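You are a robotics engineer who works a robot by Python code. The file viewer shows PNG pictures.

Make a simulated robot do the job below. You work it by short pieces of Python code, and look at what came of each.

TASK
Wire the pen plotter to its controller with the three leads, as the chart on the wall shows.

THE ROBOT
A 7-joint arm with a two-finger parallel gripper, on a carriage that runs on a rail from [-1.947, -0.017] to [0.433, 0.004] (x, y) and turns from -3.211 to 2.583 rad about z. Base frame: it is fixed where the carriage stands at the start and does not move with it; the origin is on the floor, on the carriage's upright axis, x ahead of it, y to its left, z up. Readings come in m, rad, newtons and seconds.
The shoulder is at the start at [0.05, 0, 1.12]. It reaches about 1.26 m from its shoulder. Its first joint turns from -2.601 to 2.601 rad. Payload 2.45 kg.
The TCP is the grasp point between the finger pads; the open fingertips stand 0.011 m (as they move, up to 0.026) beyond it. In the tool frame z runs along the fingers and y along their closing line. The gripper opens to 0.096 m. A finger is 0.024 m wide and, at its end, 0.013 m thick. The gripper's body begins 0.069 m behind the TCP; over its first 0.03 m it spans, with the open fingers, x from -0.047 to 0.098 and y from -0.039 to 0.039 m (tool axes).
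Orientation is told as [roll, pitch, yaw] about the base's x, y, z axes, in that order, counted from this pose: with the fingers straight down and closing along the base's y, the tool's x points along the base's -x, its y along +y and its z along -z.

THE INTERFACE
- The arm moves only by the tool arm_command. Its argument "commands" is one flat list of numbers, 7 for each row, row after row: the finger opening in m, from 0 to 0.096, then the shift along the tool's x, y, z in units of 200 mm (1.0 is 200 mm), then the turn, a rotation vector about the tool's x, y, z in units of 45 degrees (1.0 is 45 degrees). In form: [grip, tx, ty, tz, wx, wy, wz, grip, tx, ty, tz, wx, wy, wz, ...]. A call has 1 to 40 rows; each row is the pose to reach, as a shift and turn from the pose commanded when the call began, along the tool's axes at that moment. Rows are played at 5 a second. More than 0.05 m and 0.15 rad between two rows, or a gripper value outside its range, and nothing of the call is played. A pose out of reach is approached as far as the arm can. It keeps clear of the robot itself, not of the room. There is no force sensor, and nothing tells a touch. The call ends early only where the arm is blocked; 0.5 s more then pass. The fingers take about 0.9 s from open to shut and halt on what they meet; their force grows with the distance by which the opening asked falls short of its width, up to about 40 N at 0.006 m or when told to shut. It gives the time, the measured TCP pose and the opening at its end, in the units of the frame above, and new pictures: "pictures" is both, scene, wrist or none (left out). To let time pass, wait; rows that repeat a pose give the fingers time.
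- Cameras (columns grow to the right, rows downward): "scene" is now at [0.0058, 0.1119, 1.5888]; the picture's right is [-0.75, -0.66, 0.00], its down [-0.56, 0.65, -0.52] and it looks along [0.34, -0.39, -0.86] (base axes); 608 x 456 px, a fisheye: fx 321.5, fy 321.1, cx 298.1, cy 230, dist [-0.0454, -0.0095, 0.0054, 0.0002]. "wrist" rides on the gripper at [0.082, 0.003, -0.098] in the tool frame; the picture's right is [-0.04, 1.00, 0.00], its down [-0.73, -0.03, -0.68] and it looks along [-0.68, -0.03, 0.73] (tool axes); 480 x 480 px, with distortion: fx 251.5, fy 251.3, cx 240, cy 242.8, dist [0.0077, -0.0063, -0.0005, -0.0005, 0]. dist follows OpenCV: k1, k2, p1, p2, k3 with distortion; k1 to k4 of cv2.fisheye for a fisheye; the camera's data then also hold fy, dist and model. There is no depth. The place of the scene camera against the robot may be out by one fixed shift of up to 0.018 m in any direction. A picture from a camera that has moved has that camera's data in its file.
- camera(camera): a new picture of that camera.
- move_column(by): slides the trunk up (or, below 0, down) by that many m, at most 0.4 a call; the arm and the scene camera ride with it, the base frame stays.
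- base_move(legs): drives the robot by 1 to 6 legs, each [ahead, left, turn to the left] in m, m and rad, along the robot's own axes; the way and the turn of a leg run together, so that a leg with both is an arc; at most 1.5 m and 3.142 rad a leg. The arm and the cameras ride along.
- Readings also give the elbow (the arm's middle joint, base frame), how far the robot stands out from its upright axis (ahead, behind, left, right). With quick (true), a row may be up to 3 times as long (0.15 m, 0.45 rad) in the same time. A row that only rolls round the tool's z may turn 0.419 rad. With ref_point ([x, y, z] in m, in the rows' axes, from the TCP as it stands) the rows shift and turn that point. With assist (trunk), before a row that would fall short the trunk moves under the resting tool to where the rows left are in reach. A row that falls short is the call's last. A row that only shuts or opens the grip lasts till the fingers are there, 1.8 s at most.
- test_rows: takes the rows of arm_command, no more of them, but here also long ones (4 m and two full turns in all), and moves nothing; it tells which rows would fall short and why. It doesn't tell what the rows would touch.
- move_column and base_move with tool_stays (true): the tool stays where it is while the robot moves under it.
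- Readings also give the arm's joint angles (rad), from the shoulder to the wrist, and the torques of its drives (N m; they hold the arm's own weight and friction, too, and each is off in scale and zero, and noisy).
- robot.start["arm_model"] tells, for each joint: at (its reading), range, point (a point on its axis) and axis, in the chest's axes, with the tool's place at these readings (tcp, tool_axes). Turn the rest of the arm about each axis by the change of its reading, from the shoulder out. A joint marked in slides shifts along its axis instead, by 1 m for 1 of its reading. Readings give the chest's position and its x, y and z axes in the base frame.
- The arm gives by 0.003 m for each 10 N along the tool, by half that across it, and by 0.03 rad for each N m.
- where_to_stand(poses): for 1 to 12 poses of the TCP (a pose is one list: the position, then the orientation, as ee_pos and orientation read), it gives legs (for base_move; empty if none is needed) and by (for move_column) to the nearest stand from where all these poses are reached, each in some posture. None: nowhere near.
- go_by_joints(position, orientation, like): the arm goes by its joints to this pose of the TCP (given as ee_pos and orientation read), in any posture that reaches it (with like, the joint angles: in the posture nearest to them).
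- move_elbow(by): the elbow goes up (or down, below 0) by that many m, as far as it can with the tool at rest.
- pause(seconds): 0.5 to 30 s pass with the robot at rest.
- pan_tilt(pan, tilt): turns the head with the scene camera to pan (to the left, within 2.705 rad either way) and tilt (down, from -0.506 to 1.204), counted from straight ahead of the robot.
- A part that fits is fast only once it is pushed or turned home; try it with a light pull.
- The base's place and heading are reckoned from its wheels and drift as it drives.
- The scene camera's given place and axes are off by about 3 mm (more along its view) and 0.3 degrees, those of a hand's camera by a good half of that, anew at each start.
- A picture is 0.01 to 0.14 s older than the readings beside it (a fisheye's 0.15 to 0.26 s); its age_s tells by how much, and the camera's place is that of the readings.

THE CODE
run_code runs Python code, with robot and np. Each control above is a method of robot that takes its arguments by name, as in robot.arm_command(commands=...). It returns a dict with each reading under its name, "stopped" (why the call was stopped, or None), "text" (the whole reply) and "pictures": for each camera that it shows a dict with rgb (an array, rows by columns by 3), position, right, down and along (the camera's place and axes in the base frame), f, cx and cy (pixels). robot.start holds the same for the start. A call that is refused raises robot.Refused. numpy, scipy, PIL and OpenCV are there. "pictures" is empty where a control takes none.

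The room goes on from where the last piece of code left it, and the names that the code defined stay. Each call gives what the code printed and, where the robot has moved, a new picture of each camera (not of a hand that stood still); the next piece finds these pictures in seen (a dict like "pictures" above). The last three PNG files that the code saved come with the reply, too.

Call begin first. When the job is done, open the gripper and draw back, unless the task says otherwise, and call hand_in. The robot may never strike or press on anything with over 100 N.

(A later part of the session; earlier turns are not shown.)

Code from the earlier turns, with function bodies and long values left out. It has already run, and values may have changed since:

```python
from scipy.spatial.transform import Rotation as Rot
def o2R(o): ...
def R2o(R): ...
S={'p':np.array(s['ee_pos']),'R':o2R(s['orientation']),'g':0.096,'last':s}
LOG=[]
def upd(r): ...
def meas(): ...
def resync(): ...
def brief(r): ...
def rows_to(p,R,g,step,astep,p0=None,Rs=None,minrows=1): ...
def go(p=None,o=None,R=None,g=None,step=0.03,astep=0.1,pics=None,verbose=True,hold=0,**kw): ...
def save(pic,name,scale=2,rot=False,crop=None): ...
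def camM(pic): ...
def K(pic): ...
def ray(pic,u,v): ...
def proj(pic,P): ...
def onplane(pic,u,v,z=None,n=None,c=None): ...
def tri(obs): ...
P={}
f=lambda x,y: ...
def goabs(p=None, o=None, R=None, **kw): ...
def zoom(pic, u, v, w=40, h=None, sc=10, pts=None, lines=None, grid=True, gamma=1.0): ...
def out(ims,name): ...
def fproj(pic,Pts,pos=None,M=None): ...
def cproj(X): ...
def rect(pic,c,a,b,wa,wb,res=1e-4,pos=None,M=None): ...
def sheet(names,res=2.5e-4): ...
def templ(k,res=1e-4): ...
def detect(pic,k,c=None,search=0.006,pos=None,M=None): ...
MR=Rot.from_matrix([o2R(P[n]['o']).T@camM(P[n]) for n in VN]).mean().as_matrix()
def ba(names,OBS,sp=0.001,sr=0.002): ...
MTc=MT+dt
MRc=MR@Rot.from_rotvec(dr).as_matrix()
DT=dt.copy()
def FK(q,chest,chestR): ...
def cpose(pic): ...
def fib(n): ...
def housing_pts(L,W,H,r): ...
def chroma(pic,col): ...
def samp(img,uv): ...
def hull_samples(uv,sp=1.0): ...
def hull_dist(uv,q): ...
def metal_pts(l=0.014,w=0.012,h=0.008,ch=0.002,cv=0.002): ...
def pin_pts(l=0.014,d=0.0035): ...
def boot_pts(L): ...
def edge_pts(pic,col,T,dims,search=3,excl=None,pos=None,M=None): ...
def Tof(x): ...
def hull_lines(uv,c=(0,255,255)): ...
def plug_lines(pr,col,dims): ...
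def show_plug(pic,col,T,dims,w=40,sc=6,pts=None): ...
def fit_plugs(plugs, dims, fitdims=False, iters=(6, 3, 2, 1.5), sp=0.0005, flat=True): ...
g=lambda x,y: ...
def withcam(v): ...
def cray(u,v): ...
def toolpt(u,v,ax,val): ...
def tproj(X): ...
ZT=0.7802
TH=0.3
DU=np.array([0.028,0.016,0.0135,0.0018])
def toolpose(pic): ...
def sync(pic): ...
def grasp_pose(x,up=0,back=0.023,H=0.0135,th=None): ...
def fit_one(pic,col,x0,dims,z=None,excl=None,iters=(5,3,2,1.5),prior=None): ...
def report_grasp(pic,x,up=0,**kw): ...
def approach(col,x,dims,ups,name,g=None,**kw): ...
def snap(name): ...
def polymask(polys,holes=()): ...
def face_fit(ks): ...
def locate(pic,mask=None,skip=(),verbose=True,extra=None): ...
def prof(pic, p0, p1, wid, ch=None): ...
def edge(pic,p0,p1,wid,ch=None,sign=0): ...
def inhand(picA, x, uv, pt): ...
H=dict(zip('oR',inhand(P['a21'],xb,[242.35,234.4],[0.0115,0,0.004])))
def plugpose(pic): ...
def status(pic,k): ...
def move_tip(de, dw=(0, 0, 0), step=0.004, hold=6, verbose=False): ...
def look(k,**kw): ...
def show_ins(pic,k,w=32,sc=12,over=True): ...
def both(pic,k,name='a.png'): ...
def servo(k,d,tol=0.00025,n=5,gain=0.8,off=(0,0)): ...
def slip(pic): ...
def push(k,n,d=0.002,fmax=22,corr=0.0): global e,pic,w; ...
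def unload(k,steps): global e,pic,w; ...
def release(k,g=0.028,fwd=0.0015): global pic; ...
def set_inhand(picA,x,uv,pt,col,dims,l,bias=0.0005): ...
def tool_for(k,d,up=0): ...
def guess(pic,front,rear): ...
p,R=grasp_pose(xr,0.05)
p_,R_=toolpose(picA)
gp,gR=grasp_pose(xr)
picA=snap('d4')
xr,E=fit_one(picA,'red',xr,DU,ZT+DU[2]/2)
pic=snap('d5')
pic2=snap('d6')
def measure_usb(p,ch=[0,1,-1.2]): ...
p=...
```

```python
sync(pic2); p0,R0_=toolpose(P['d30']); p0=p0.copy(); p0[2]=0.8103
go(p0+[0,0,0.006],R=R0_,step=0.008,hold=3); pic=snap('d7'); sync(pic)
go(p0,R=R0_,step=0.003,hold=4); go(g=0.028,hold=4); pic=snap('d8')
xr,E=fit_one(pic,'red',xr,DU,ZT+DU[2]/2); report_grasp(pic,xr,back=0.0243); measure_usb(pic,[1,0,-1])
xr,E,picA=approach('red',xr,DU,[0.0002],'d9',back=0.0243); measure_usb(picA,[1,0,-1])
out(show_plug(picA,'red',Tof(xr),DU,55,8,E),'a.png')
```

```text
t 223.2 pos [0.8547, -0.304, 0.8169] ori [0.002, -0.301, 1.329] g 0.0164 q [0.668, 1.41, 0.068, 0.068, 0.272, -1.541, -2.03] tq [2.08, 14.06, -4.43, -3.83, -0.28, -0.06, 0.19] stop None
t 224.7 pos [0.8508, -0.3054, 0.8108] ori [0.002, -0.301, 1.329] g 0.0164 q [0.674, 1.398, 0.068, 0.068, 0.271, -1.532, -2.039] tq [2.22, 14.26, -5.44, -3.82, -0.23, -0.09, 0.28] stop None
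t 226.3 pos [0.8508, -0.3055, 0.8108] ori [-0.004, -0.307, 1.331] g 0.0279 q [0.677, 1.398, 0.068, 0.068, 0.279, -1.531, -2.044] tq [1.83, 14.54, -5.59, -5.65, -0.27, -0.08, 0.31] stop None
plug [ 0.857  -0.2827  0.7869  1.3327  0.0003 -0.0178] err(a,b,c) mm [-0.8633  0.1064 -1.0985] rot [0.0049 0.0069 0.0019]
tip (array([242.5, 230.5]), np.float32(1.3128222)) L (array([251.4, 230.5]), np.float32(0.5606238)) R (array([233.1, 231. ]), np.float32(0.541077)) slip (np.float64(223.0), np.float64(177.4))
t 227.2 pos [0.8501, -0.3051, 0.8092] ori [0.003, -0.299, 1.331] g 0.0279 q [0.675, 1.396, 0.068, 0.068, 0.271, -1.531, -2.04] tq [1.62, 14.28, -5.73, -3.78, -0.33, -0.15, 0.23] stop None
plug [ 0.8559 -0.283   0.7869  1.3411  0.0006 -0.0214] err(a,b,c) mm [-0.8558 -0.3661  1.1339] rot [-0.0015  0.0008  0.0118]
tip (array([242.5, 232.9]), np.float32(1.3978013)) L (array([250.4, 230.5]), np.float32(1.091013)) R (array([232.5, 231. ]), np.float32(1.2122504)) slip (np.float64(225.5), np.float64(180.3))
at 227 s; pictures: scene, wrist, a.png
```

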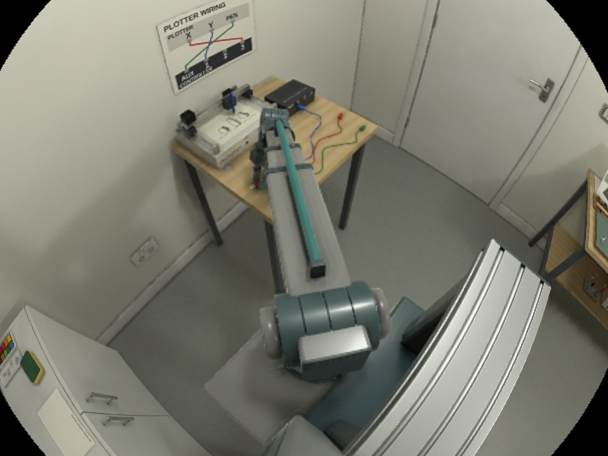

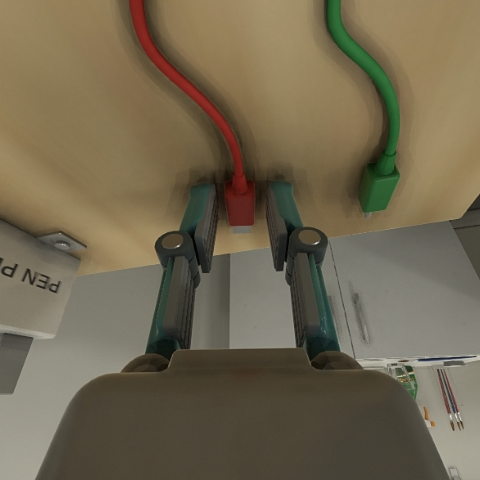

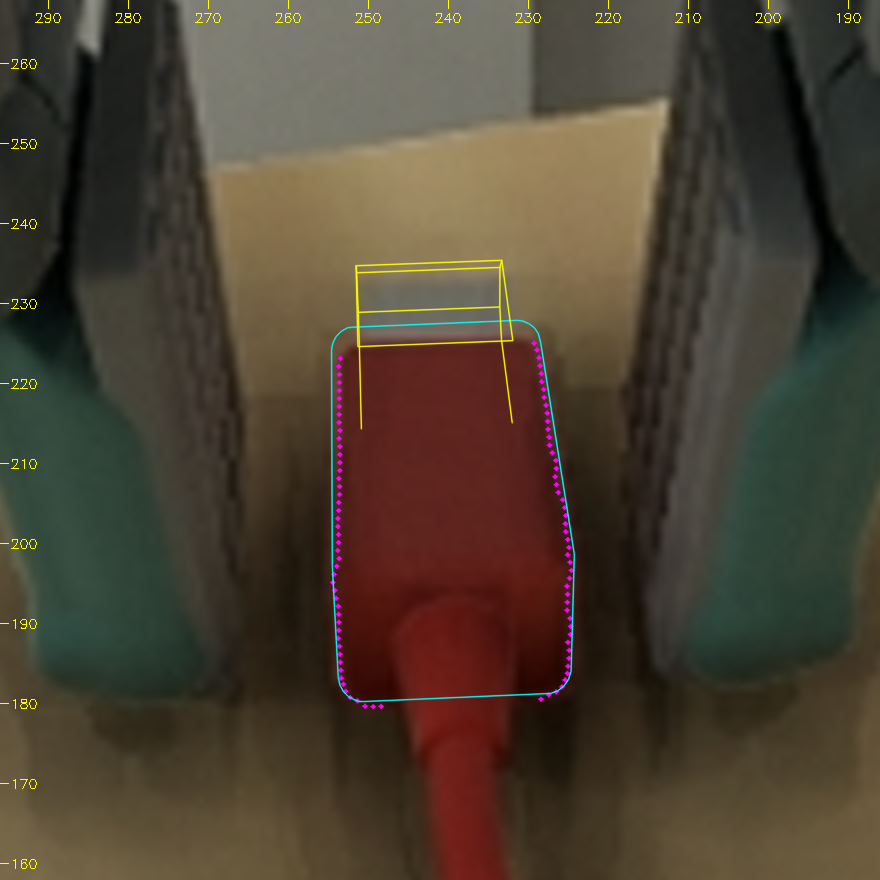

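```python
CH=np.array([0.3283,0.0014,1.1197]); CHR=np.array([[1.0, -0.0059, 0.0], [0.0059, 1.0, 0.0], [0.0, 0.0, 1.0]])
def zest(p):
    pf,Rf=FK(p['q'],p['chest'],CHR); return (2*toolpose(p)[0][2]+pf[2])/3
def inhand2(pic,uv,pt,Hh,col,dims,l,dz=0.0):
    # plug flat on the table, aligned with the tool; model point pt is seen at uv
    p,R=toolpose(pic); pos=pic['pos']+[0,0,zest(pic)-p[2]]
    d=pic['M']@cray(*uv); X=pos+d*(ZT+dz+Hh/2+pt[2]-pos[2])/d[2]
    b=R[:,1]; c=np.array([0,0,1.])-b*b[2]; c/=np.linalg.norm(c); Rw=np.c_[np.cross(b,c),b,c]
    o=X-Rw@np.array(pt); return pic['M'].T@(o-pos),pic['M'].T@Rw
for n,uv,k in [('b0',(242.35,234.4),0),('c5',(242.2,233.7),1)]:
    o,R=inhand2(P[n],uv,[0.0115,0,0.004],0.0135,'blue',DU,0.0135); print(n,'depth vs used',np.linalg.norm(o)-np.linalg.norm(LOG[k][1]['o']))
sync(picA); a=np.array([np.cos(xr[3]),np.sin(xr[3]),0])
go(S['p']-a*0.0013+[0,0,0.0002],hold=3); go(g=0.02,hold=3); go(g=0.0,hold=5); picA=snap('d10'); uv=measure_usb(picA,[1,0,-1]); print(zest(picA))
go(S['p']+[0,0,0.04],step=0.01,hold=3); pic2=snap('d11'); print(slip(pic2))
out([zoom(picA,242,210,35,40,9),zoom(pic2,242,210,35,40,9)],'a.png')
```

```text
b0 depth vs used -0.0011340529487575135
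c5 depth vs used -0.0003579981024471879
t 228.1 pos [0.8492, -0.3077, 0.8116] ori [0.003, -0.299, 1.331] g 0.0279 q [0.677, 1.398, 0.07, 0.07, 0.271, -1.532, -2.042] tq [1.99, 14.3, -5.29, -4.47, -0.34, -0.14, 0.29] stop None
t 229.5 pos [0.8488, -0.3084, 0.8098] ori [0.003, -0.299, 1.331] g 0.0202 q [0.679, 1.396, 0.068, 0.068, 0.271, -1.531, -2.044] tq [2.05, 14.19, -5.1, -4.51, -0.35, -0.15, 0.37] stop None
t 231.3 pos [0.8488, -0.3084, 0.8098] ori [0.003, -0.299, 1.331] g 0.016 q [0.679, 1.396, 0.07, 0.068, 0.271, -1.531, -2.044] tq [2.4, 13.77, -5.44, -4.74, -0.3, -0.15, 0.31] stop None
tip (array([242.5, 235.4]), np.float32(1.3385842)) L (array([251.7, 230.5]), np.float32(1.1483595)) R (array([233.6, 231. ]), np.float32(1.0674157)) slip (np.float64(228.3), np.float64(183.6))
0.8094804602847007
t 232.8 pos [0.8507, -0.3076, 0.8506] ori [0.003, -0.299, 1.331] g 0.016 q [0.677, 1.463, 0.066, 0.066, 0.271, -1.595, -2.025] tq [2.43, 14.65, -3.5, -2.99, -0.3, -0.09, 0.21] stop None
(np.float64(228.3), np.float64(183.2))
at 233 s; pictures: scene, wrist, a.png
```

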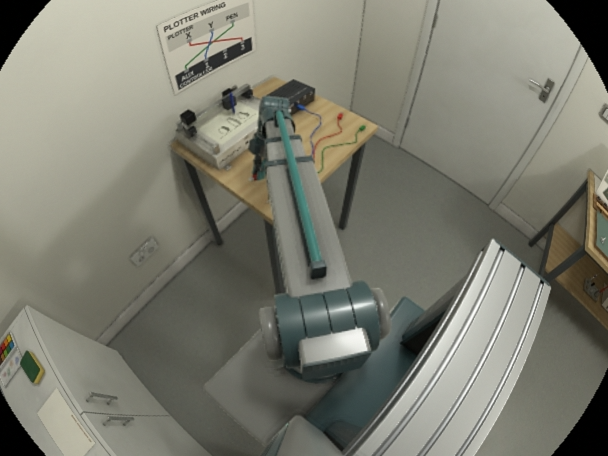

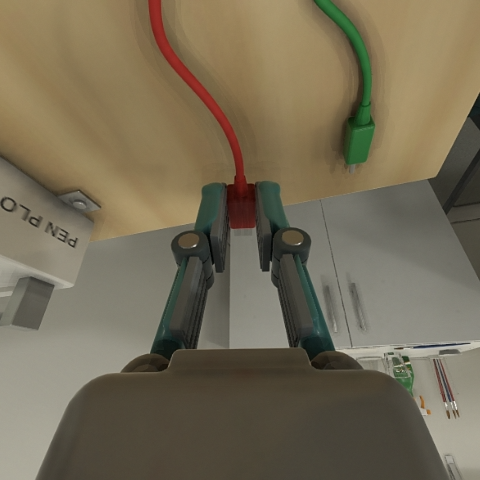

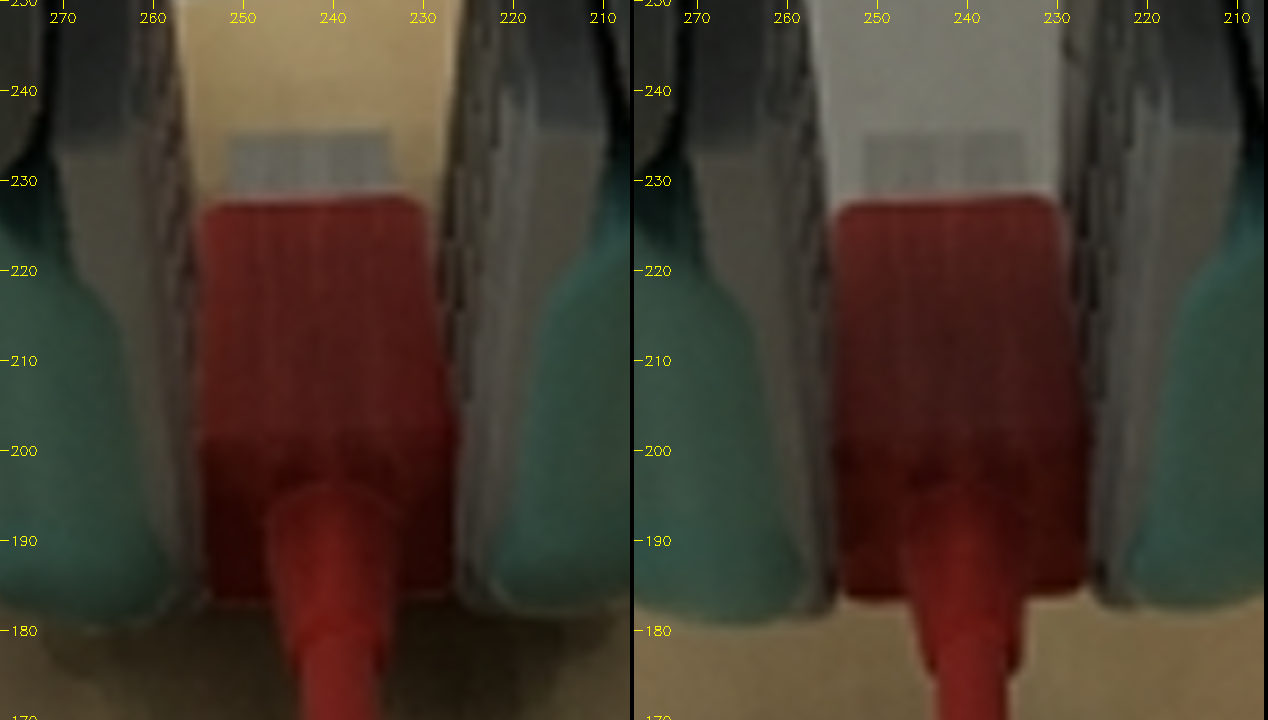

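```python
def set2(pic,uv,pt,Hh,col,dims,l,dz=-0.0002):
    o,R=inhand2(pic,uv,pt,Hh,col,dims,l,dz); H.clear(); H.update(o=o,R=R,col=col,dims=dims,l=l); print('in tool',MTc+MRc@o)
set2(picA,(242.55,235.4),[0.0115,0,0.004],0.0135,'red',DU,0.0135)
sync(pic2)
go([0.875,-0.335,0.885],[0,-TH,0.9],step=0.015,astep=0.06)
go([0.92,-0.385,0.88],[0,-TH,0.2],step=0.015,astep=0.06)
p,R=tool_for('X',-0.022,0.004); go(p,R=R,step=0.012,astep=0.06,hold=5)
pic,e,w=look('X',verbose=True); print(slip(pic)); save(pic,'b.png',rot=True)
move_tip(np.array([-0.008,0,0])-e,-w+[0,-0.004,0]); pic,e,w=look('X',verbose=True)
move_tip(np.array([-0.004,0,0])-e); pic,e,w=look('X')
pic,e,w=servo('X',-0.002,tol=0.0003)
both(pic,'X')
```

```text
in tool [-0.0172  0.0001  0.0292]
t 234.9 pos [0.8743, -0.3349, 0.8861] ori [-0.005, -0.299, 0.906] g 0.016 q [0.696, 1.524, 0.07, 0.07, 0.298, -1.532, -1.62] tq [2.47, 14.63, -1.79, -2.18, -0.3, 0.1, 0.36] stop None
t 237.9 pos [0.9202, -0.385, 0.8793] ori [-0.001, -0.296, 0.201] g 0.016 q [0.688, 1.517, 0.082, 0.082, 0.236, -1.335, -0.93] tq [2.54, 16.16, -1.15, -0.9, -0.36, 0.22, 0.36] stop None
t 239.9 pos [0.943, -0.3958, 0.8365] ori [-0.002, -0.296, 0.016] g 0.016 q [0.667, 1.452, 0.093, 0.093, 0.197, -1.223, -0.731] tq [2.11, 16.1, -3.24, -3.11, -0.34, 0.31, 0.33] stop None
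  loc ['t1', 't2', 't3', 'lX', 'lY', 'lP', 'lE', 'lN', 'X', 'PEN'] rms px 0.10 d [-0.76 -0.13 -0.01 -0.37  0.1   1.88]
  tip (in,left,up) mm [-23.71   0.64   3.16] rot mrad [-1.5  4.3  2.9]
(np.float64(228.2), np.float64(183.2))
  loc ['t1', 't2', 't3', 'lX', 'lY', 'lP', 'lE', 'lN', 'PEN'] rms px 0.10 d [-0.85  0.06  0.44  0.47 -0.05  0.72]
  tip (in,left,up) mm [-7.   -0.28  0.9 ] rot mrad [-2.  -5.3 -3.5]
  tip (in,left,up) mm [-3.76  0.19 -0.12] rot mrad [-2.1 -4.9 -3.2]
  tip (in,left,up) mm [-3.76  0.19 -0.12] rot mrad [-2.1 -4.9 -3.2]
  tip (in,left,up) mm [-2.39  0.05 -0.16] rot mrad [-2.2 -3.  -3.5]
at 245 s; pictures: scene, wrist, b.png, a.png
```

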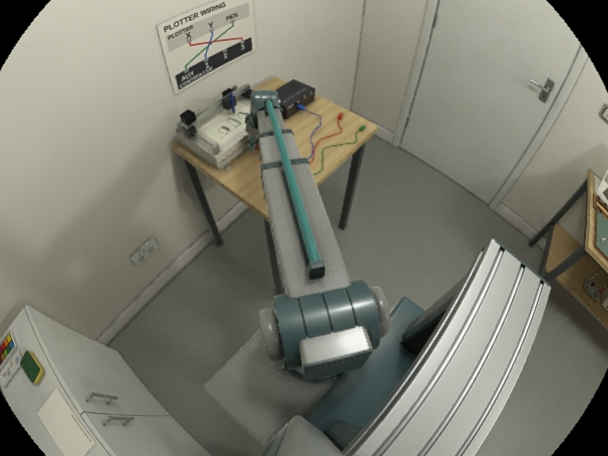

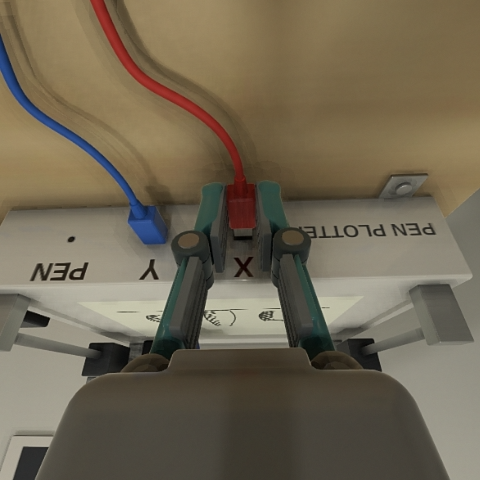

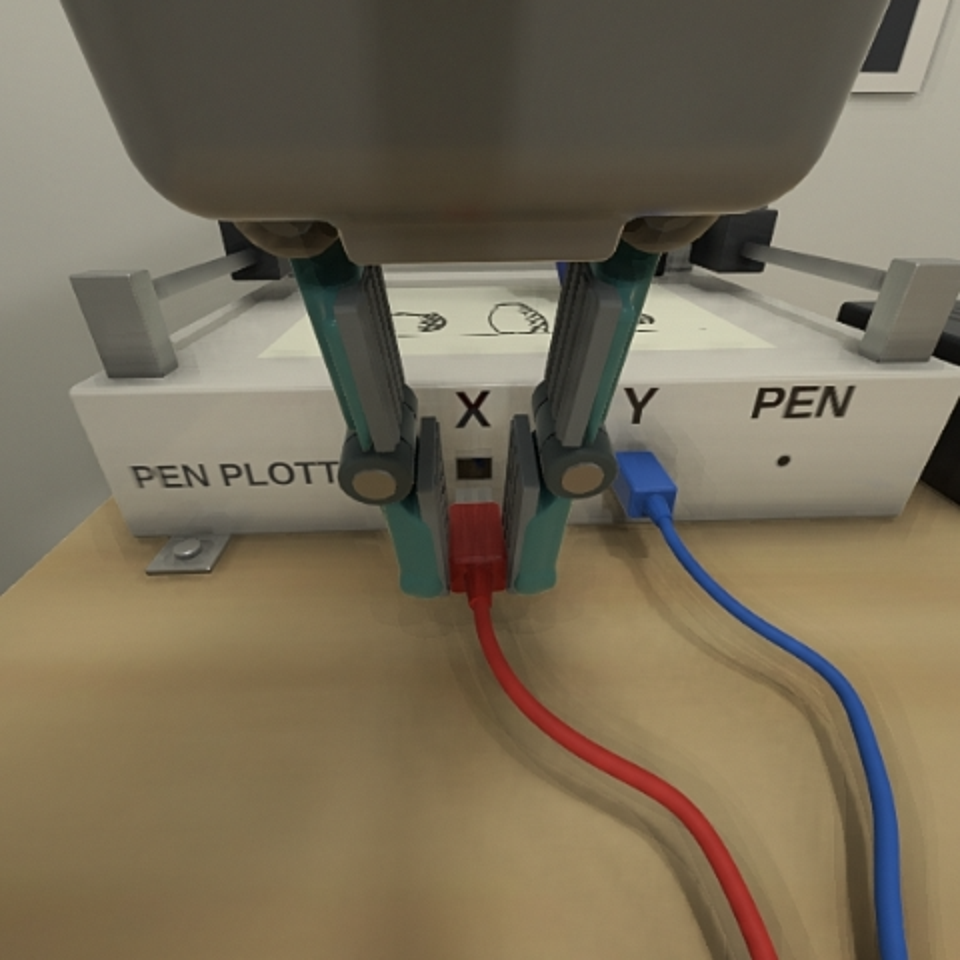

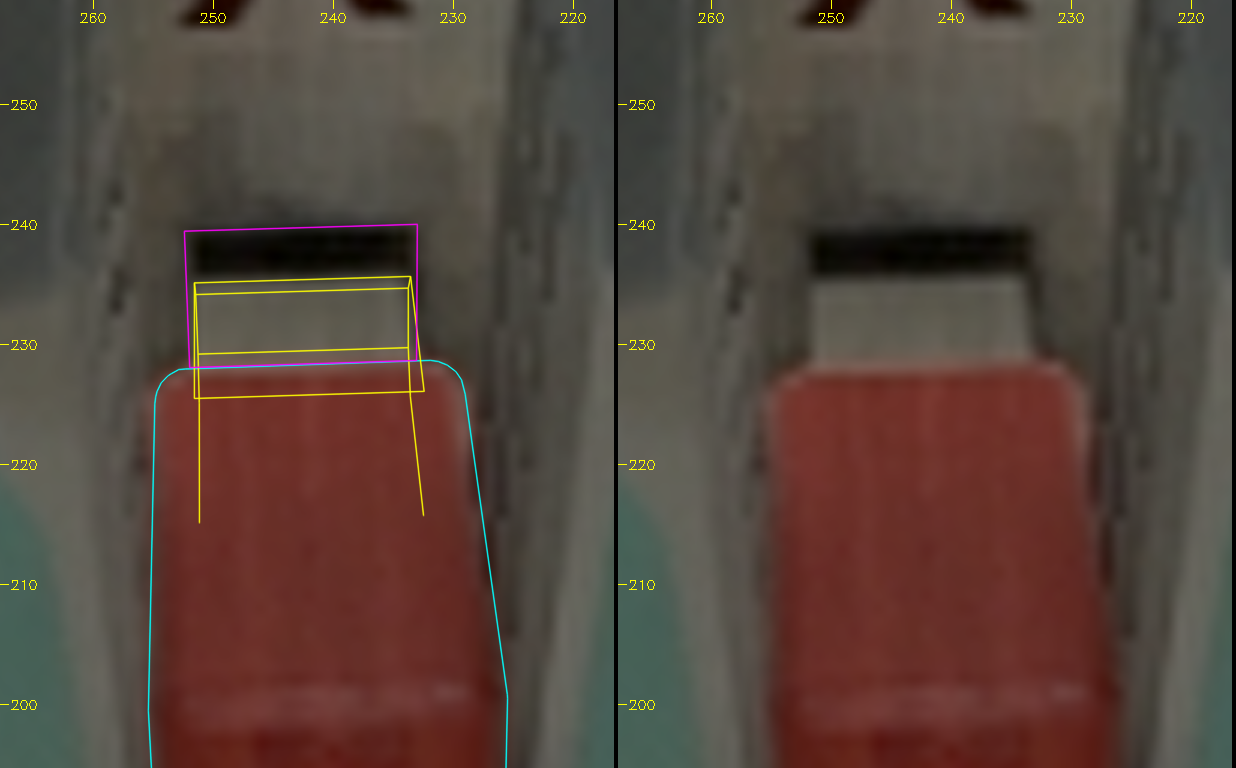

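```python
TQ0=np.array([2.1,16,-3.3,-3.1,-0.34,0.31,0.3])
push('X',4,fmax=6)
if e[0]>0.0035: push('X',10,fmax=16.5)
both(pic,'X')
```

```text
tip (in,left,up) mm [-2.39  0.05 -0.16] rot mrad [-2.2 -3.  -3.5]
  tip (in,left,up) mm [-0.1   0.45 -0.99] rot mrad [-1.9 -5.8 -3. ]
   adv 2.29  F~0.1 (np.float64(228.2), np.float64(183.5)) [ 1.94 16.46 -3.64 -3.42 -0.36  0.31  0.25] 0.016
  tip (in,left,up) mm [ 1.42  0.42 -0.95] rot mrad [-1.9 -4.1 -3.6]
   adv 1.52  F~0.6 (np.float64(228.2), np.float64(183.5)) [ 2.28 16.28 -4.28 -2.91 -0.34  0.44  0.28] 0.016
  tip (in,left,up) mm [ 3.92  0.1  -0.63] rot mrad [-3.5 -1.7 -5.3]
   adv 2.51  F~1.9 (np.float64(228.1), np.float64(183.5)) [ 0.75 17.27 -2.89 -2.61  0.03  0.55  0.31] 0.016
  tip (in,left,up) mm [ 4.61 -0.14 -0.61] rot mrad [-2.2 -2.8 -3.8]
   adv 0.69  F~2.9 (np.float64(228.2), np.float64(183.5)) [ 1.32 16.94 -2.73 -2.31  0.04  0.88  0.36] 0.016
  tip (in,left,up) mm [ 4.61 -0.14 -0.61] rot mrad [-2.2 -2.8 -3.8]
  tip (in,left,up) mm [ 5.61 -0.13 -0.64] rot mrad [-2.8  0.1 -4.9]
   adv 1.00  F~4.4 (np.float64(228.2), np.float64(183.5)) [ 0.22 17.13 -1.56 -1.46  0.38  1.05  0.16] 0.016
  tip (in,left,up) mm [ 8.25 -0.21 -0.67] rot mrad [-1.3  0.9 -3.4]
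   adv 2.64  F~5.5 (np.float64(228.2), np.float64(183.5)) [ 0.67 18.08  0.28 -0.08  0.05  1.54  0.3 ] 0.016
  tip (in,left,up) mm [ 8.99 -0.23 -0.67] rot mrad [-2.2  1.9 -5.2]
   adv 0.74  F~6.8 (np.float64(228.1), np.float64(183.5)) [-0.19 18.14  0.64  0.63  0.47  1.7   0.25] 0.016
  tip (in,left,up) mm [ 9.6  -0.22 -0.69] rot mrad [-0.9  6.2 -3.6]
   adv 0.61  F~8.9 (np.float64(228.2), np.float64(183.5)) [-0.32 17.82  2.58  2.29  0.57  2.2   0.26] 0.016
  tip (in,left,up) mm [10.33 -0.2  -0.67] rot mrad [-1.7  9.4 -5.6]
   adv 0.72  F~11.1 (np.float64(228.1), np.float64(183.5)) [-2.49 19.34  2.57  2.72  1.02  2.54  0.27] 0.016
  tip (in,left,up) mm [13.28 -0.21 -0.68] rot mrad [-1.8  5.7 -5. ]
   adv 2.95  F~8.8 (np.float64(228.1), np.float64(183.5)) [-0.44 18.26  1.63  1.39  0.63  2.13  0.15] 0.016
  tip (in,left,up) mm [14.5  -0.11 -0.69] rot mrad [-2.1  8.3 -5.7]
   adv 1.22  F~11.8 (np.float64(228.2), np.float64(183.5)) [-2.27 19.18  3.64  3.3   1.12  2.68  0.16] 0.016
  tip (in,left,up) mm [14.54 -0.09 -0.72] rot mrad [-1.8  9.6 -5.2]
   adv 0.05  F~14.8 (np.float64(227.9), np.float64(183.5)) [-3.83 19.03  4.84  5.49  1.6   3.19  0.31] 0.016
  tip (in,left,up) mm [14.53 -0.1  -0.74] rot mrad [ 0.3 16.3 -3.4]
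   adv -0.01  F~19.3 (np.float64(228.1), np.float64(183.5)) [-3.64 20.63  8.51  8.    1.74  4.34  0.3 ] 0.016
at 269 s; pictures: scene, wrist, a.png
```

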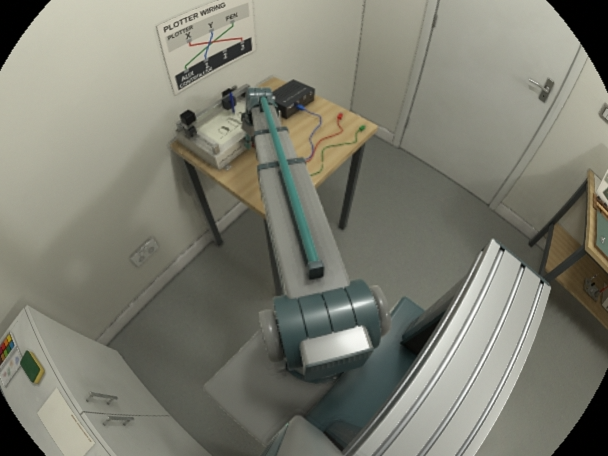

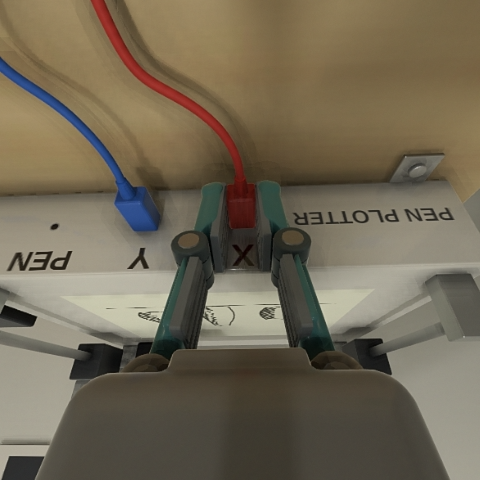

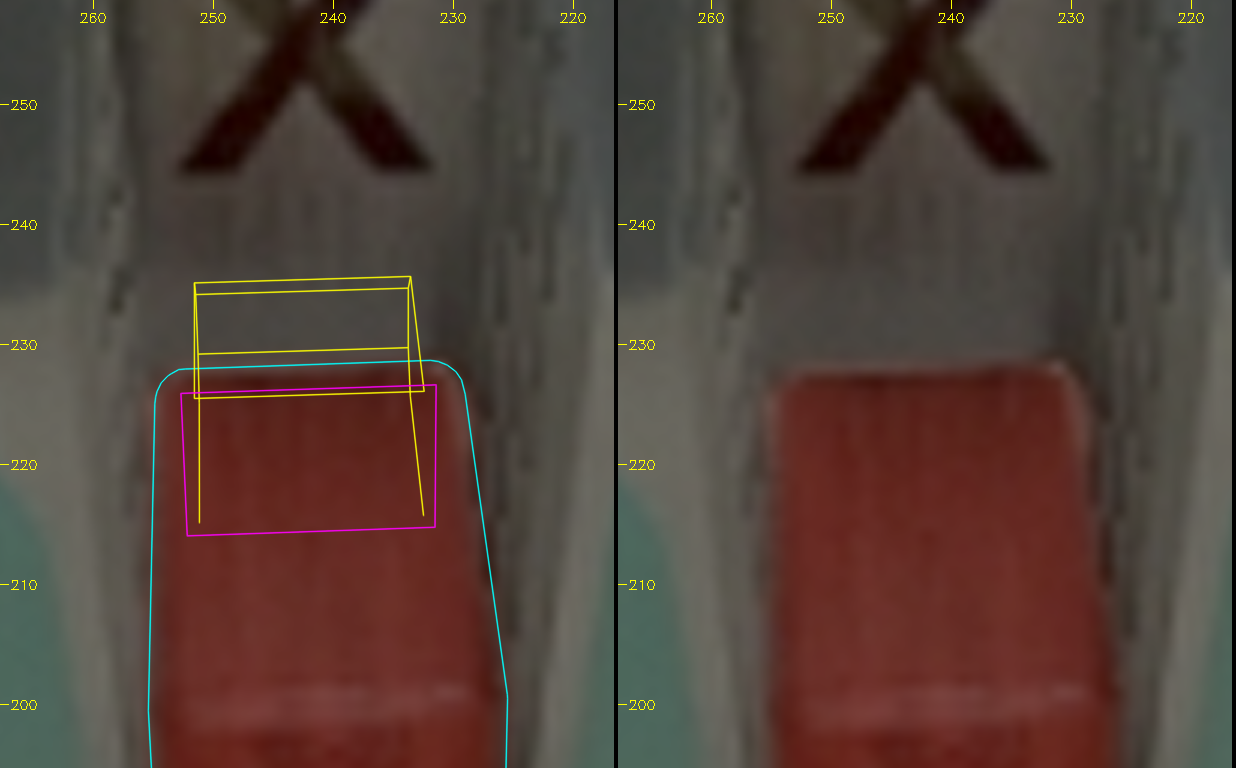

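```python
def unload_auto(k,pull=-2.0,first=(0.004,0.003)):
    global pic,e,w
    ds=list(first)+[0.0012]*7
    for d in ds:
        r=move_tip([-d,0,0],step=0.001); pic,e,w=look(k); tq=np.array(r['joint torques'])
        q1=r['joint angles'][0]; F=((tq[4]-TQ0[4])*np.sin(q1)+(tq[5]-TQ0[5])*np.cos(q1))/0.235
        print('   Fsigned %.1f'%F,slip(pic),tq)
        if F<pull: break
e_in=e[0]; unload_auto('X')
if e[0]>e_in-0.0004:
    release('X'); LOG.append(('X',dict(H)))
    go(g=0.096,hold=3); pic=snap('after3'); save(pic,'a.png',rot=True)
    go([0.84,-0.53,1.10],[0,0.1,0],hold=3); pic=snap('ov3'); save(pic,'b.png',rot=True)
```

```text
tip (in,left,up) mm [14.57 -0.11 -0.68] rot mrad [ 0.7  5.1 -1.9]
   Fsigned 11.7 (np.float64(228.0), np.float64(183.5)) [-0.11 18.05  4.86  4.49  0.6   3.02  0.16]
  tip (in,left,up) mm [14.55 -0.12 -0.65] rot mrad [-1.9  1.8 -4.9]
   Fsigned 5.6 (np.float64(228.0), np.float64(183.5)) [ 0.74 18.19 -0.46 -0.61  0.34  1.43  0.24]
  tip (in,left,up) mm [14.55 -0.11 -0.62] rot mrad [-2.7 -1.6 -5.3]
   Fsigned 2.6 (np.float64(227.9), np.float64(183.5)) [ 0.76 16.56 -2.03 -2.02  0.1   0.74  0.3 ]
  tip (in,left,up) mm [14.55 -0.12 -0.63] rot mrad [-1.6 -1.3 -3.1]
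   Fsigned 2.1 (np.float64(228.0), np.float64(183.5)) [ 2.52 18.64 -3.56 -2.76 -0.15  0.79  0.22]
  tip (in,left,up) mm [14.47 -0.1  -0.58] rot mrad [-2.1 -5.9 -3.6]
   Fsigned -2.5 (np.float64(228.1), np.float64(183.5)) [ 2.99 16.09 -5.99 -5.79 -0.69 -0.16  0.24]
t 281.1 pos [0.9805, -0.3973, 0.8318] ori [-0.002, -0.308, 0.007] g 0.028 q [0.634, 1.45, 0.106, 0.106, 0.197, -1.208, -0.696] tq [1.61, 16.68, -3.7, -3.32, -0.37, 0.36, 0.36] stop None
t 282.9 pos [0.9725, -0.394, 0.8612] ori [-0.002, -0.308, 0.007] g 0.028 q [0.639, 1.492, 0.101, 0.101, 0.194, -1.25, -0.693] tq [1.39, 16.73, -2.47, -3.02, -0.32, 0.32, 0.23] stop None
t 283.9 pos [0.9516, -0.3947, 0.8834] ori [0.0, -0.31, 0.007] g 0.028 q [0.658, 1.524, 0.093, 0.093, 0.197, -1.285, -0.705] tq [1.79, 15.69, -1.66, -1.18, -0.53, 0.2, 0.25] stop None
t 285.5 pos [0.9516, -0.3946, 0.8839] ori [0.0, -0.308, 0.007] g 0.0957 q [0.658, 1.524, 0.093, 0.093, 0.197, -1.285, -0.705] tq [1.73, 15.13, -2.06, -2.34, -0.41, 0.4, 0.3] stop None
t 288.2 pos [0.8431, -0.5261, 1.0993] ori [-0.001, 0.101, 0.003] g 0.0957 q [0.82, 1.836, 0.143, 0.143, -0.08, -1.904, -0.852] tq [2.33, 17.69, 9.14, 5.26, -0.68, -0.16, 0.29] stop None
at 288 s; pictures: scene, wrist, a.png, b.png
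```

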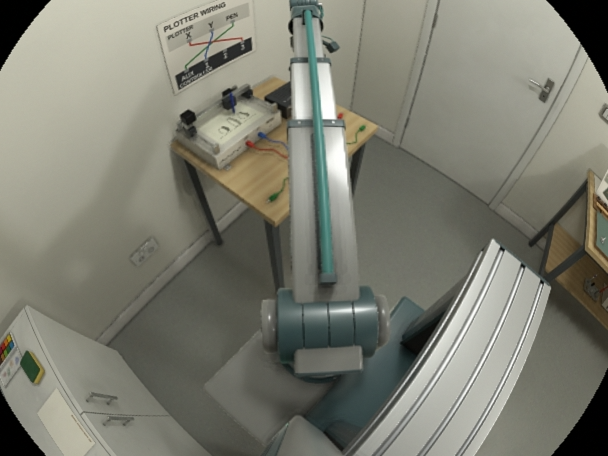

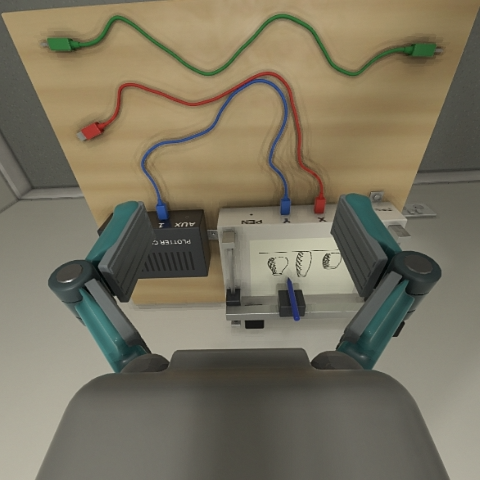

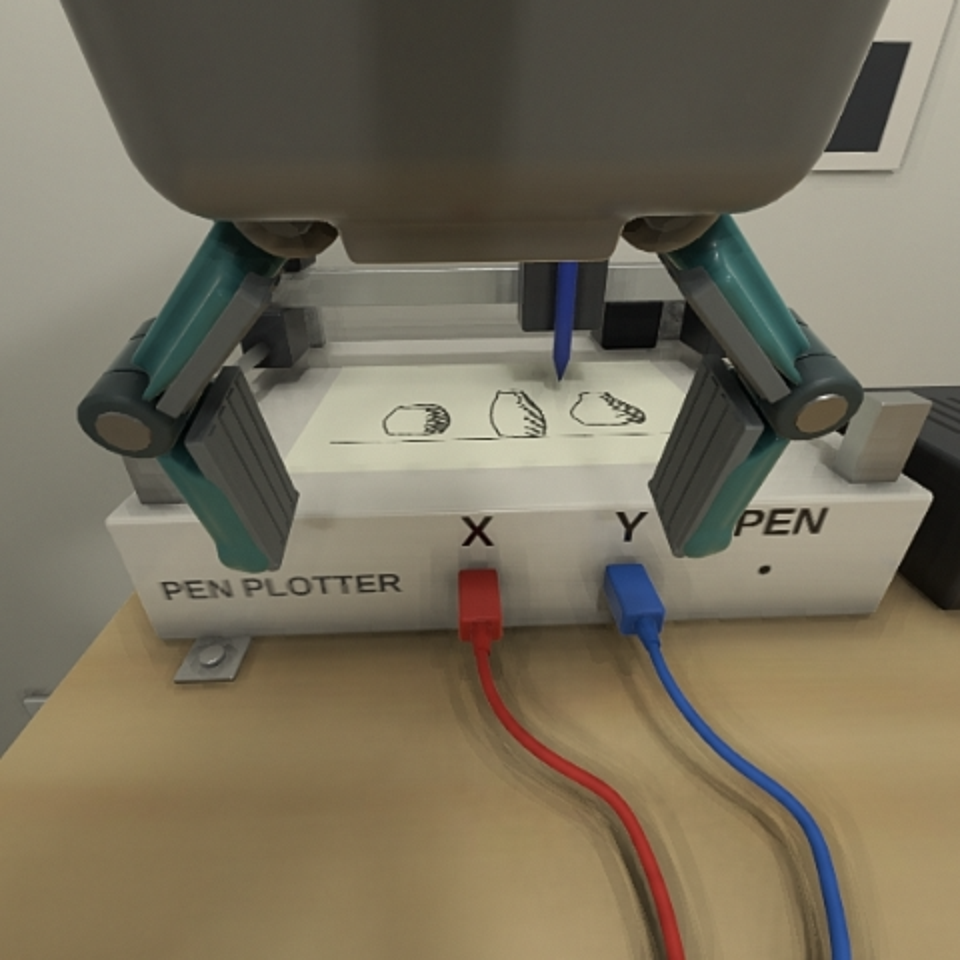

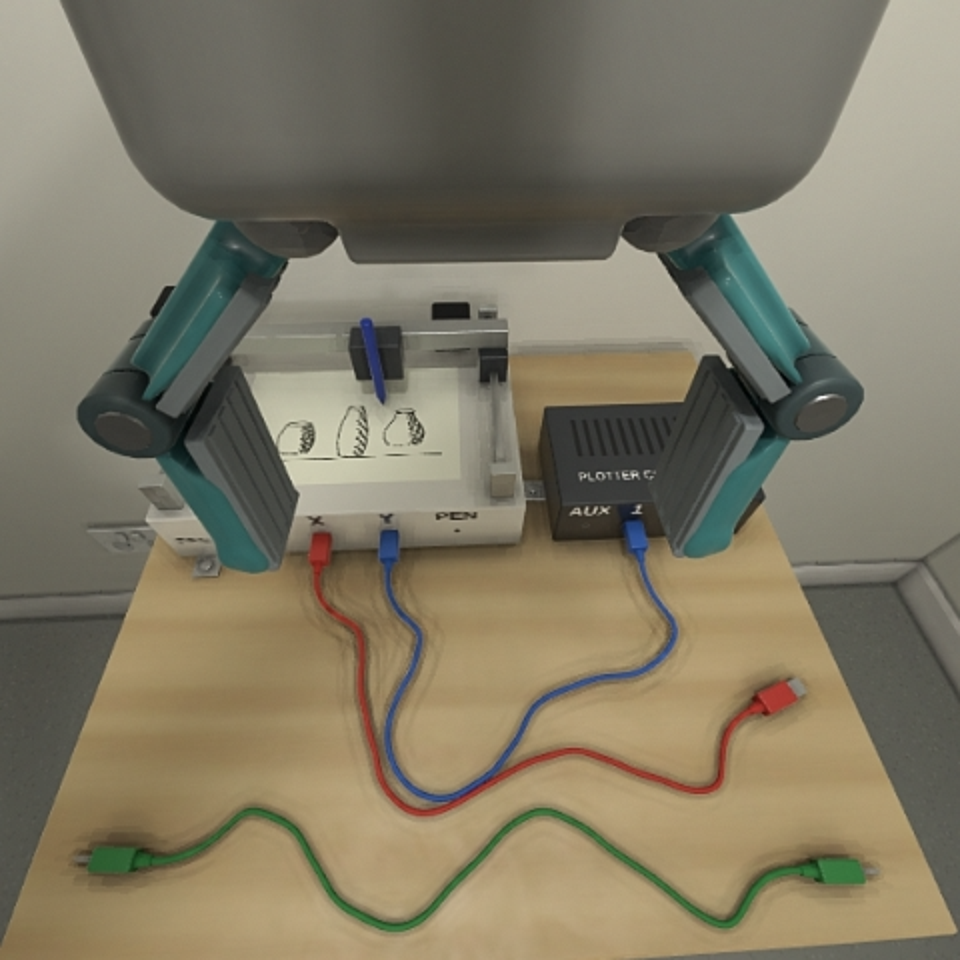

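```python
_fit_one=fit_one
def fit_one(pic,col,x0,dims,z=None,**kw):
    x0=np.array(x0,float); x0[4:]=0
    return _fit_one(pic,col,x0,dims,z,prior=[0.01,0.01,1e-5,0.2,2e-4,2e-4],**kw)
DR_=np.array([0.0275,0.0154,0.0131,0.0018])
xr=guess(P['ov3'],(790,691),(761,704)); print(xr)
sync(pic); go([0.86,-0.68,0.96],[0,-0.2,-0.8],g=0.032)
p,R=grasp_pose(xr,0.05); go(p,R=R,hold=4); pic=snap('h0')
xr,E=fit_one(pic,'red',xr,DR_,ZT+0.00675,iters=(8,5,3,2,1.5)); report_grasp(pic,xr,0.05)
xr,E,pic=approach('red',xr,DR_,[0.022,0.007],'h1',back=0.0238)
out(show_plug(pic,'red',Tof(xr),DR_,55,8,E),'a.png')
```

```text
[ 0.8653 -0.7732  0.787  -1.2564  0.      0.    ]
t 290.6 pos [0.8584, -0.6828, 0.9633] ori [0.0, -0.199, -0.804] g 0.0317 q [0.962, 1.641, 0.168, 0.168, 0.031, -1.445, -0.164] tq [2.61, 18.45, 1.8, 0.73, -0.59, 0.43, 0.28] stop None
t 292.4 pos [0.8563, -0.7535, 0.8618] ori [0.001, -0.301, -1.258] g 0.0317 q [0.981, 1.508, 0.187, 0.187, -0.084, -1.218, 0.288] tq [2.37, 20.4, -2.26, -2.08, -0.71, 0.39, 0.23] stop None
plug [ 0.8666 -0.7732  0.787  -1.2231 -0.      0.    ] err(a,b,c) mm [-0.8345  2.5969 -1.0788] rot [-0.0005  0.0002  0.0358]
t 294.1 pos [0.8576, -0.7523, 0.8316] ori [0.001, -0.299, -1.225] g 0.0317 q [0.981, 1.473, 0.187, 0.187, -0.075, -1.182, 0.255] tq [3.06, 21.02, -3.18, -2.72, -0.69, 0.43, 0.29] stop None
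plug [ 0.8667 -0.7728  0.7868 -1.2217 -0.      0.    ] err(a,b,c) mm [-1.2301  0.6826 -0.0025] rot [-0.0008  0.0015  0.0019]
t 295.4 pos [0.8574, -0.7494, 0.8189] ori [0.001, -0.299, -1.225] g 0.0317 q [0.981, 1.457, 0.187, 0.187, -0.075, -1.166, 0.258] tq [1.9, 20.22, -3.27, -3.66, -0.72, 0.52, 0.28] stop None
plug [ 0.867  -0.7733  0.7868 -1.2228  0.      0.    ] err(a,b,c) mm [ 1.9713  0.46   -1.642 ] rot [-0.0008 -0.0014  0.0013]
at 295 s; pictures: scene, wrist, a.png
```

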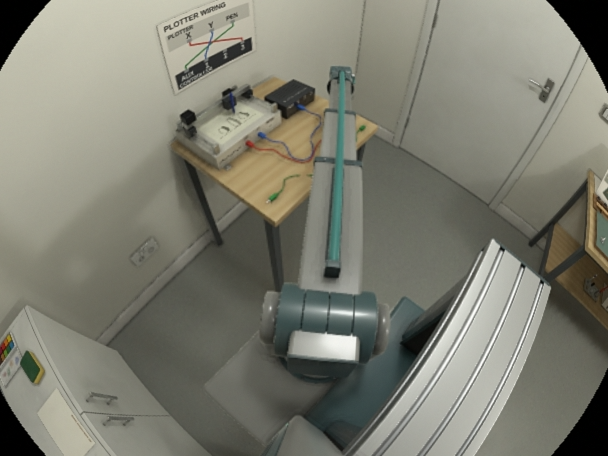

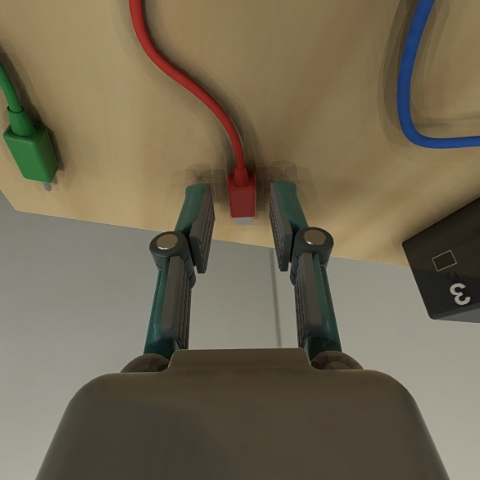

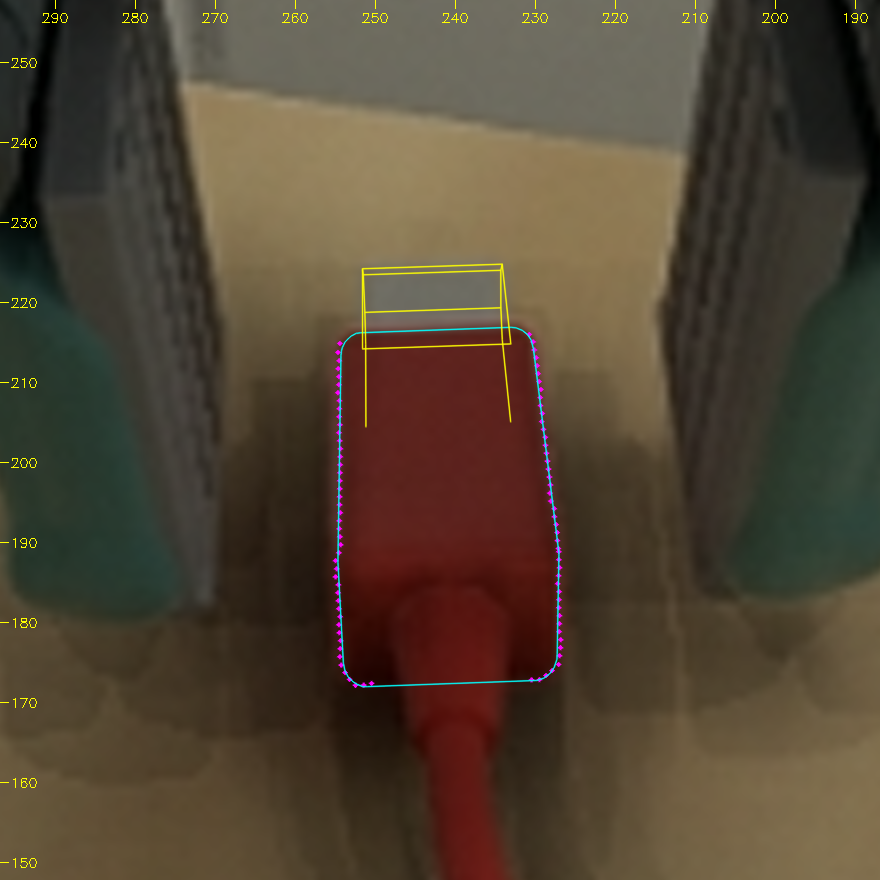

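```python
xr,E,picA=approach('red',xr,DR_,[0.0004],'h2',back=0.0243)
H['col']='red'
def settle_grasp(picA,x,meas,vt,name,zt=0.8099):
    for i in range(3):
        uv=meas(picA); z=zest(picA); dz=zt-z
        da=(uv[1]-vt-dz/0.00078)*0.00128   # forward shift that brings the mark to row vt at height zt
        db=(uv[0]-242.3)*0.00066
        print('z %.4f'%z,'uv',np.round(uv,1),'need a,b,z mm',np.round(np.array([da,db,dz])*1e3,1))
        if -0.001<da<0.002 and abs(db)<0.001 and abs(dz)<0.001: break
        sync(picA); Rp=Rot.from_euler('z',x[3]).as_matrix()
        go(S['p']+Rp@np.array([da,db,dz])*0.8,hold=4,verbose=False); picA=snap(name+str(i))
    return picA
mu=lambda p:measure_usb(p,[1,0,-1])
picA=settle_grasp(picA,xr,mu,234.2,'h3')
sync(picA); go(g=0.02,hold=3); go(g=0.0,hold=5); picA=snap('h5'); uv=mu(picA); print(zest(picA))
go(S['p']+[0,0,0.04],step=0.01,hold=3); pic2=snap('h6'); print(slip(pic2))
out([zoom(picA,242,210,35,40,9),zoom(pic2,242,210,35,40,9)],'a.png')
```

```text
t 296.5 pos [0.8584, -0.7519, 0.8101] ori [0.001, -0.299, -1.225] g 0.0317 q [0.981, 1.447, 0.188, 0.188, -0.077, -1.155, 0.258] tq [2.35, 20.03, -3.3, -3.33, -0.68, 0.49, 0.35] stop None
plug [ 0.8663 -0.7736  0.7868 -1.2222 -0.      0.    ] err(a,b,c) mm [-0.5283 -0.1932  0.1847] rot [-0.0015  0.001   0.0036]
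tip (array([242.5, 233.4]), np.float32(1.622053)) L (array([251. , 230.5]), np.float32(1.2273797)) R (array([232.9, 231. ]), np.float32(1.4728928)) slip (np.float64(225.8), np.float64(181.0))
z 0.8099 uv [242.  233.4] need a,b,z mm [-1.  -0.2 -0. ]
t 297.7 pos [0.8584, -0.7519, 0.8101] ori [0.001, -0.3, -1.215] g 0.0197 q [0.981, 1.447, 0.188, 0.188, -0.073, -1.155, 0.248] tq [1.86, 21.07, -4.25, -4.11, -0.71, 0.42, 0.22] stop None
t 299.5 pos [0.8584, -0.7519, 0.8102] ori [0.001, -0.3, -1.215] g 0.0159 q [0.981, 1.447, 0.188, 0.188, -0.073, -1.155, 0.248] tq [2.21, 20.43, -4.32, -3.68, -0.68, 0.42, 0.32] stop None
tip (array([242.5, 233.1]), np.float32(1.6783497)) L (array([251.2, 230.5]), np.float32(1.3405849)) R (array([233.2, 231. ]), np.float32(1.6073861)) slip (np.float64(225.7), np.float64(181.5))
0.8100622468442374
t 301.2 pos [0.8606, -0.7516, 0.8483] ori [0.001, -0.3, -1.215] g 0.0159 q [0.979, 1.494, 0.187, 0.187, -0.072, -1.201, 0.246] tq [2.02, 20.68, -1.91, -2.11, -0.61, 0.57, 0.25] stop None
(np.float64(225.8), np.float64(180.5))
at 301 s; pictures: scene, wrist, a.png
```

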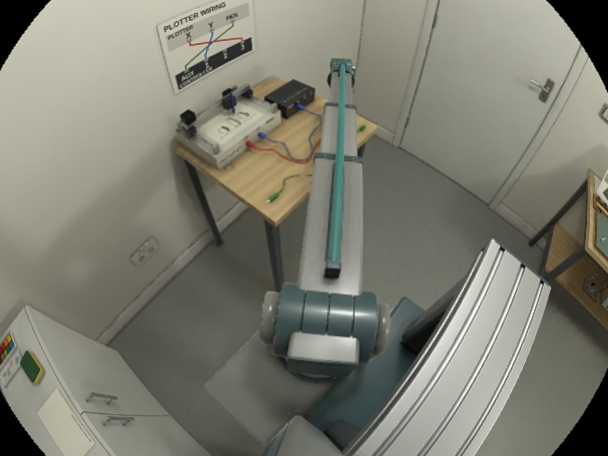

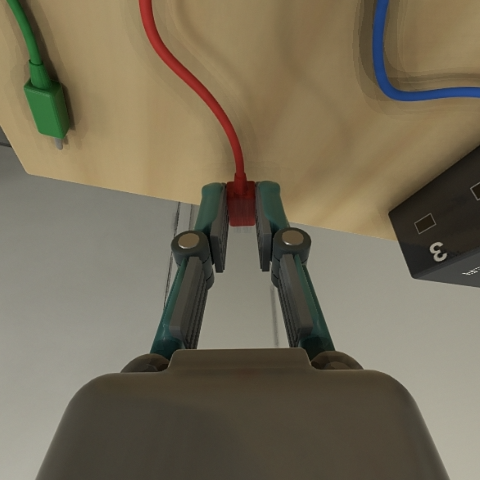

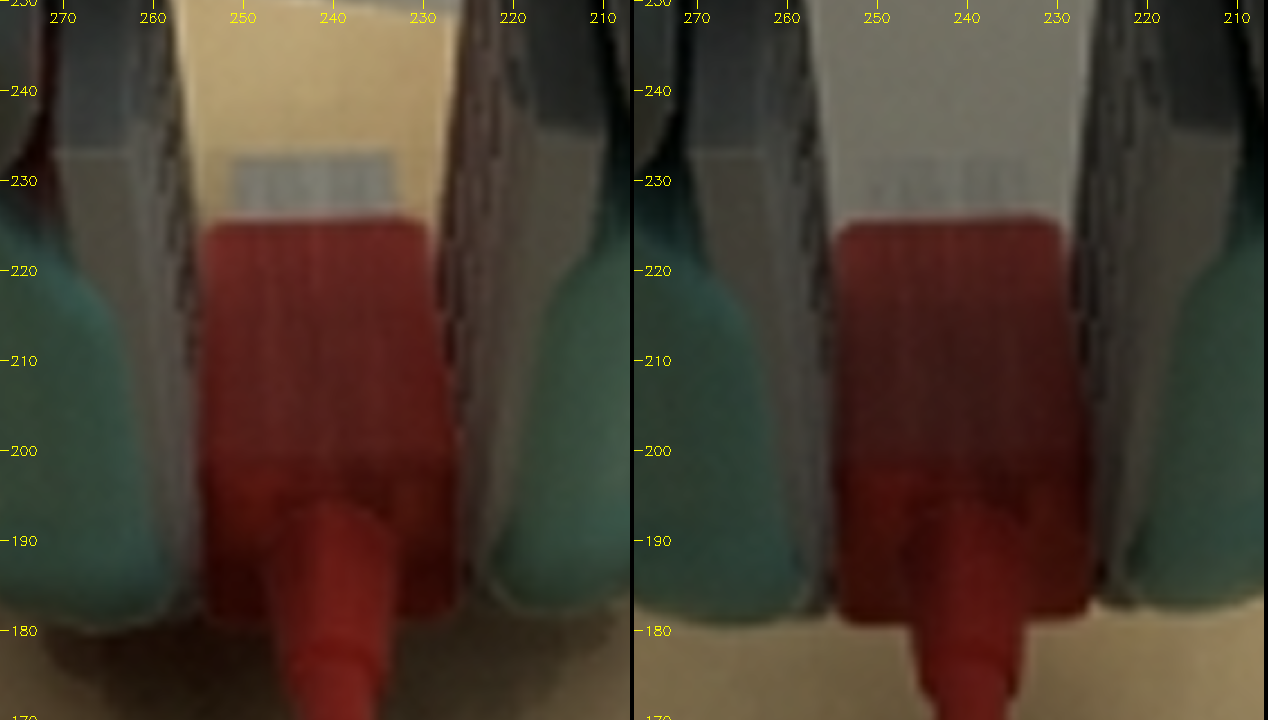

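```python
set2(picA,(242.2,233.2),[0.0115,0,0.004],0.0135,'red',DU,0.0135,dz=0)
sync(pic2)
go([0.875,-0.75,0.885],[0,-TH,-0.8],step=0.015,astep=0.06)
go([0.92,-0.755,0.88],[0,-TH,-0.2],step=0.012,astep=0.06)
p,R=tool_for('3',-0.022,0.004); go(p,R=R,step=0.012,astep=0.06,hold=5)
pic,e,w=look('3',verbose=True); print(slip(pic)); save(pic,'b.png',rot=True)
move_tip(np.array([-0.008,0,0])-e,-w+[0,-0.004,0]); pic,e,w=look('3',verbose=True)
move_tip(np.array([-0.004,0,0])-e); pic,e,w=look('3',verbose=True)
pic,e,w=servo('3',-0.002,tol=0.0003)
both(pic,'3')
```

```text
in tool [-0.0151 -0.0001  0.0288]
t 303.1 pos [0.8744, -0.7501, 0.8869] ori [-0.003, -0.301, -0.803] g 0.0159 q [0.995, 1.539, 0.188, 0.188, 0.059, -1.243, -0.208] tq [2.79, 21.28, -0.73, -1.61, -0.44, 0.4, 0.24] stop None
t 305.8 pos [0.9184, -0.7559, 0.8818] ori [-0.005, -0.3, -0.2] g 0.0159 q [0.993, 1.534, 0.211, 0.211, 0.216, -1.323, -0.827] tq [2.24, 21.63, -1.26, -1.39, -0.23, 0.32, 0.21] stop None
t 307.9 pos [0.9487, -0.759, 0.8394] ori [-0.005, -0.301, 0.007] g 0.0159 q [0.977, 1.489, 0.229, 0.229, 0.255, -1.326, -1.033] tq [2.49, 22.46, -2.64, -1.83, -0.39, 0.22, 0.32] stop None
  loc ['lA', 'lU', 'lXx', 'l1', 'l3', 'AUX', '3'] rms px 0.10 d [ 0.09 -0.81 -0.26 -0.75 -0.18 -0.03]
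  tip (in,left,up) mm [-23.31   0.2    5.13] rot mrad [-4.4  1.3 -3.4]
(np.float64(225.8), np.float64(180.5))
  loc ['lA', 'lU', 'lXx', 'l1', 'l3', 'AUX'] rms px 0.12 d [ 0.08  0.39  0.16  0.03 -0.49 -0.14]
  tip (in,left,up) mm [-7.8  -0.43 -0.25] rot mrad [ 2.2 -5.9 -2.1]
  loc ['lA', 'lU', 'lXx', 'l1', 'l3', 'AUX'] rms px 0.10 d [-0.68 -0.54 -0.47  1.16 -0.13 -0.64]
  tip (in,left,up) mm [-4.07 -0.74 -0.31] rot mrad [ 0.8 -5.2 -3.4]
  tip (in,left,up) mm [-4.07 -0.74 -0.31] rot mrad [ 0.8 -5.2 -3.4]
  tip (in,left,up) mm [-3.26 -0.09 -0.4 ] rot mrad [ 1.2 -5.5 -3. ]
  tip (in,left,up) mm [-1.91 -0.23  0.65] rot mrad [ 0.7 -6.6 -5.4]
  tip (in,left,up) mm [-1.87 -0.22 -0.41] rot mrad [ 1.  -5.2 -4.5]
  tip (in,left,up) mm [-1.7  -0.15  0.39] rot mrad [ 1.7 -5.  -3.5]
at 318 s; pictures: scene, wrist, b.png, a.png
```

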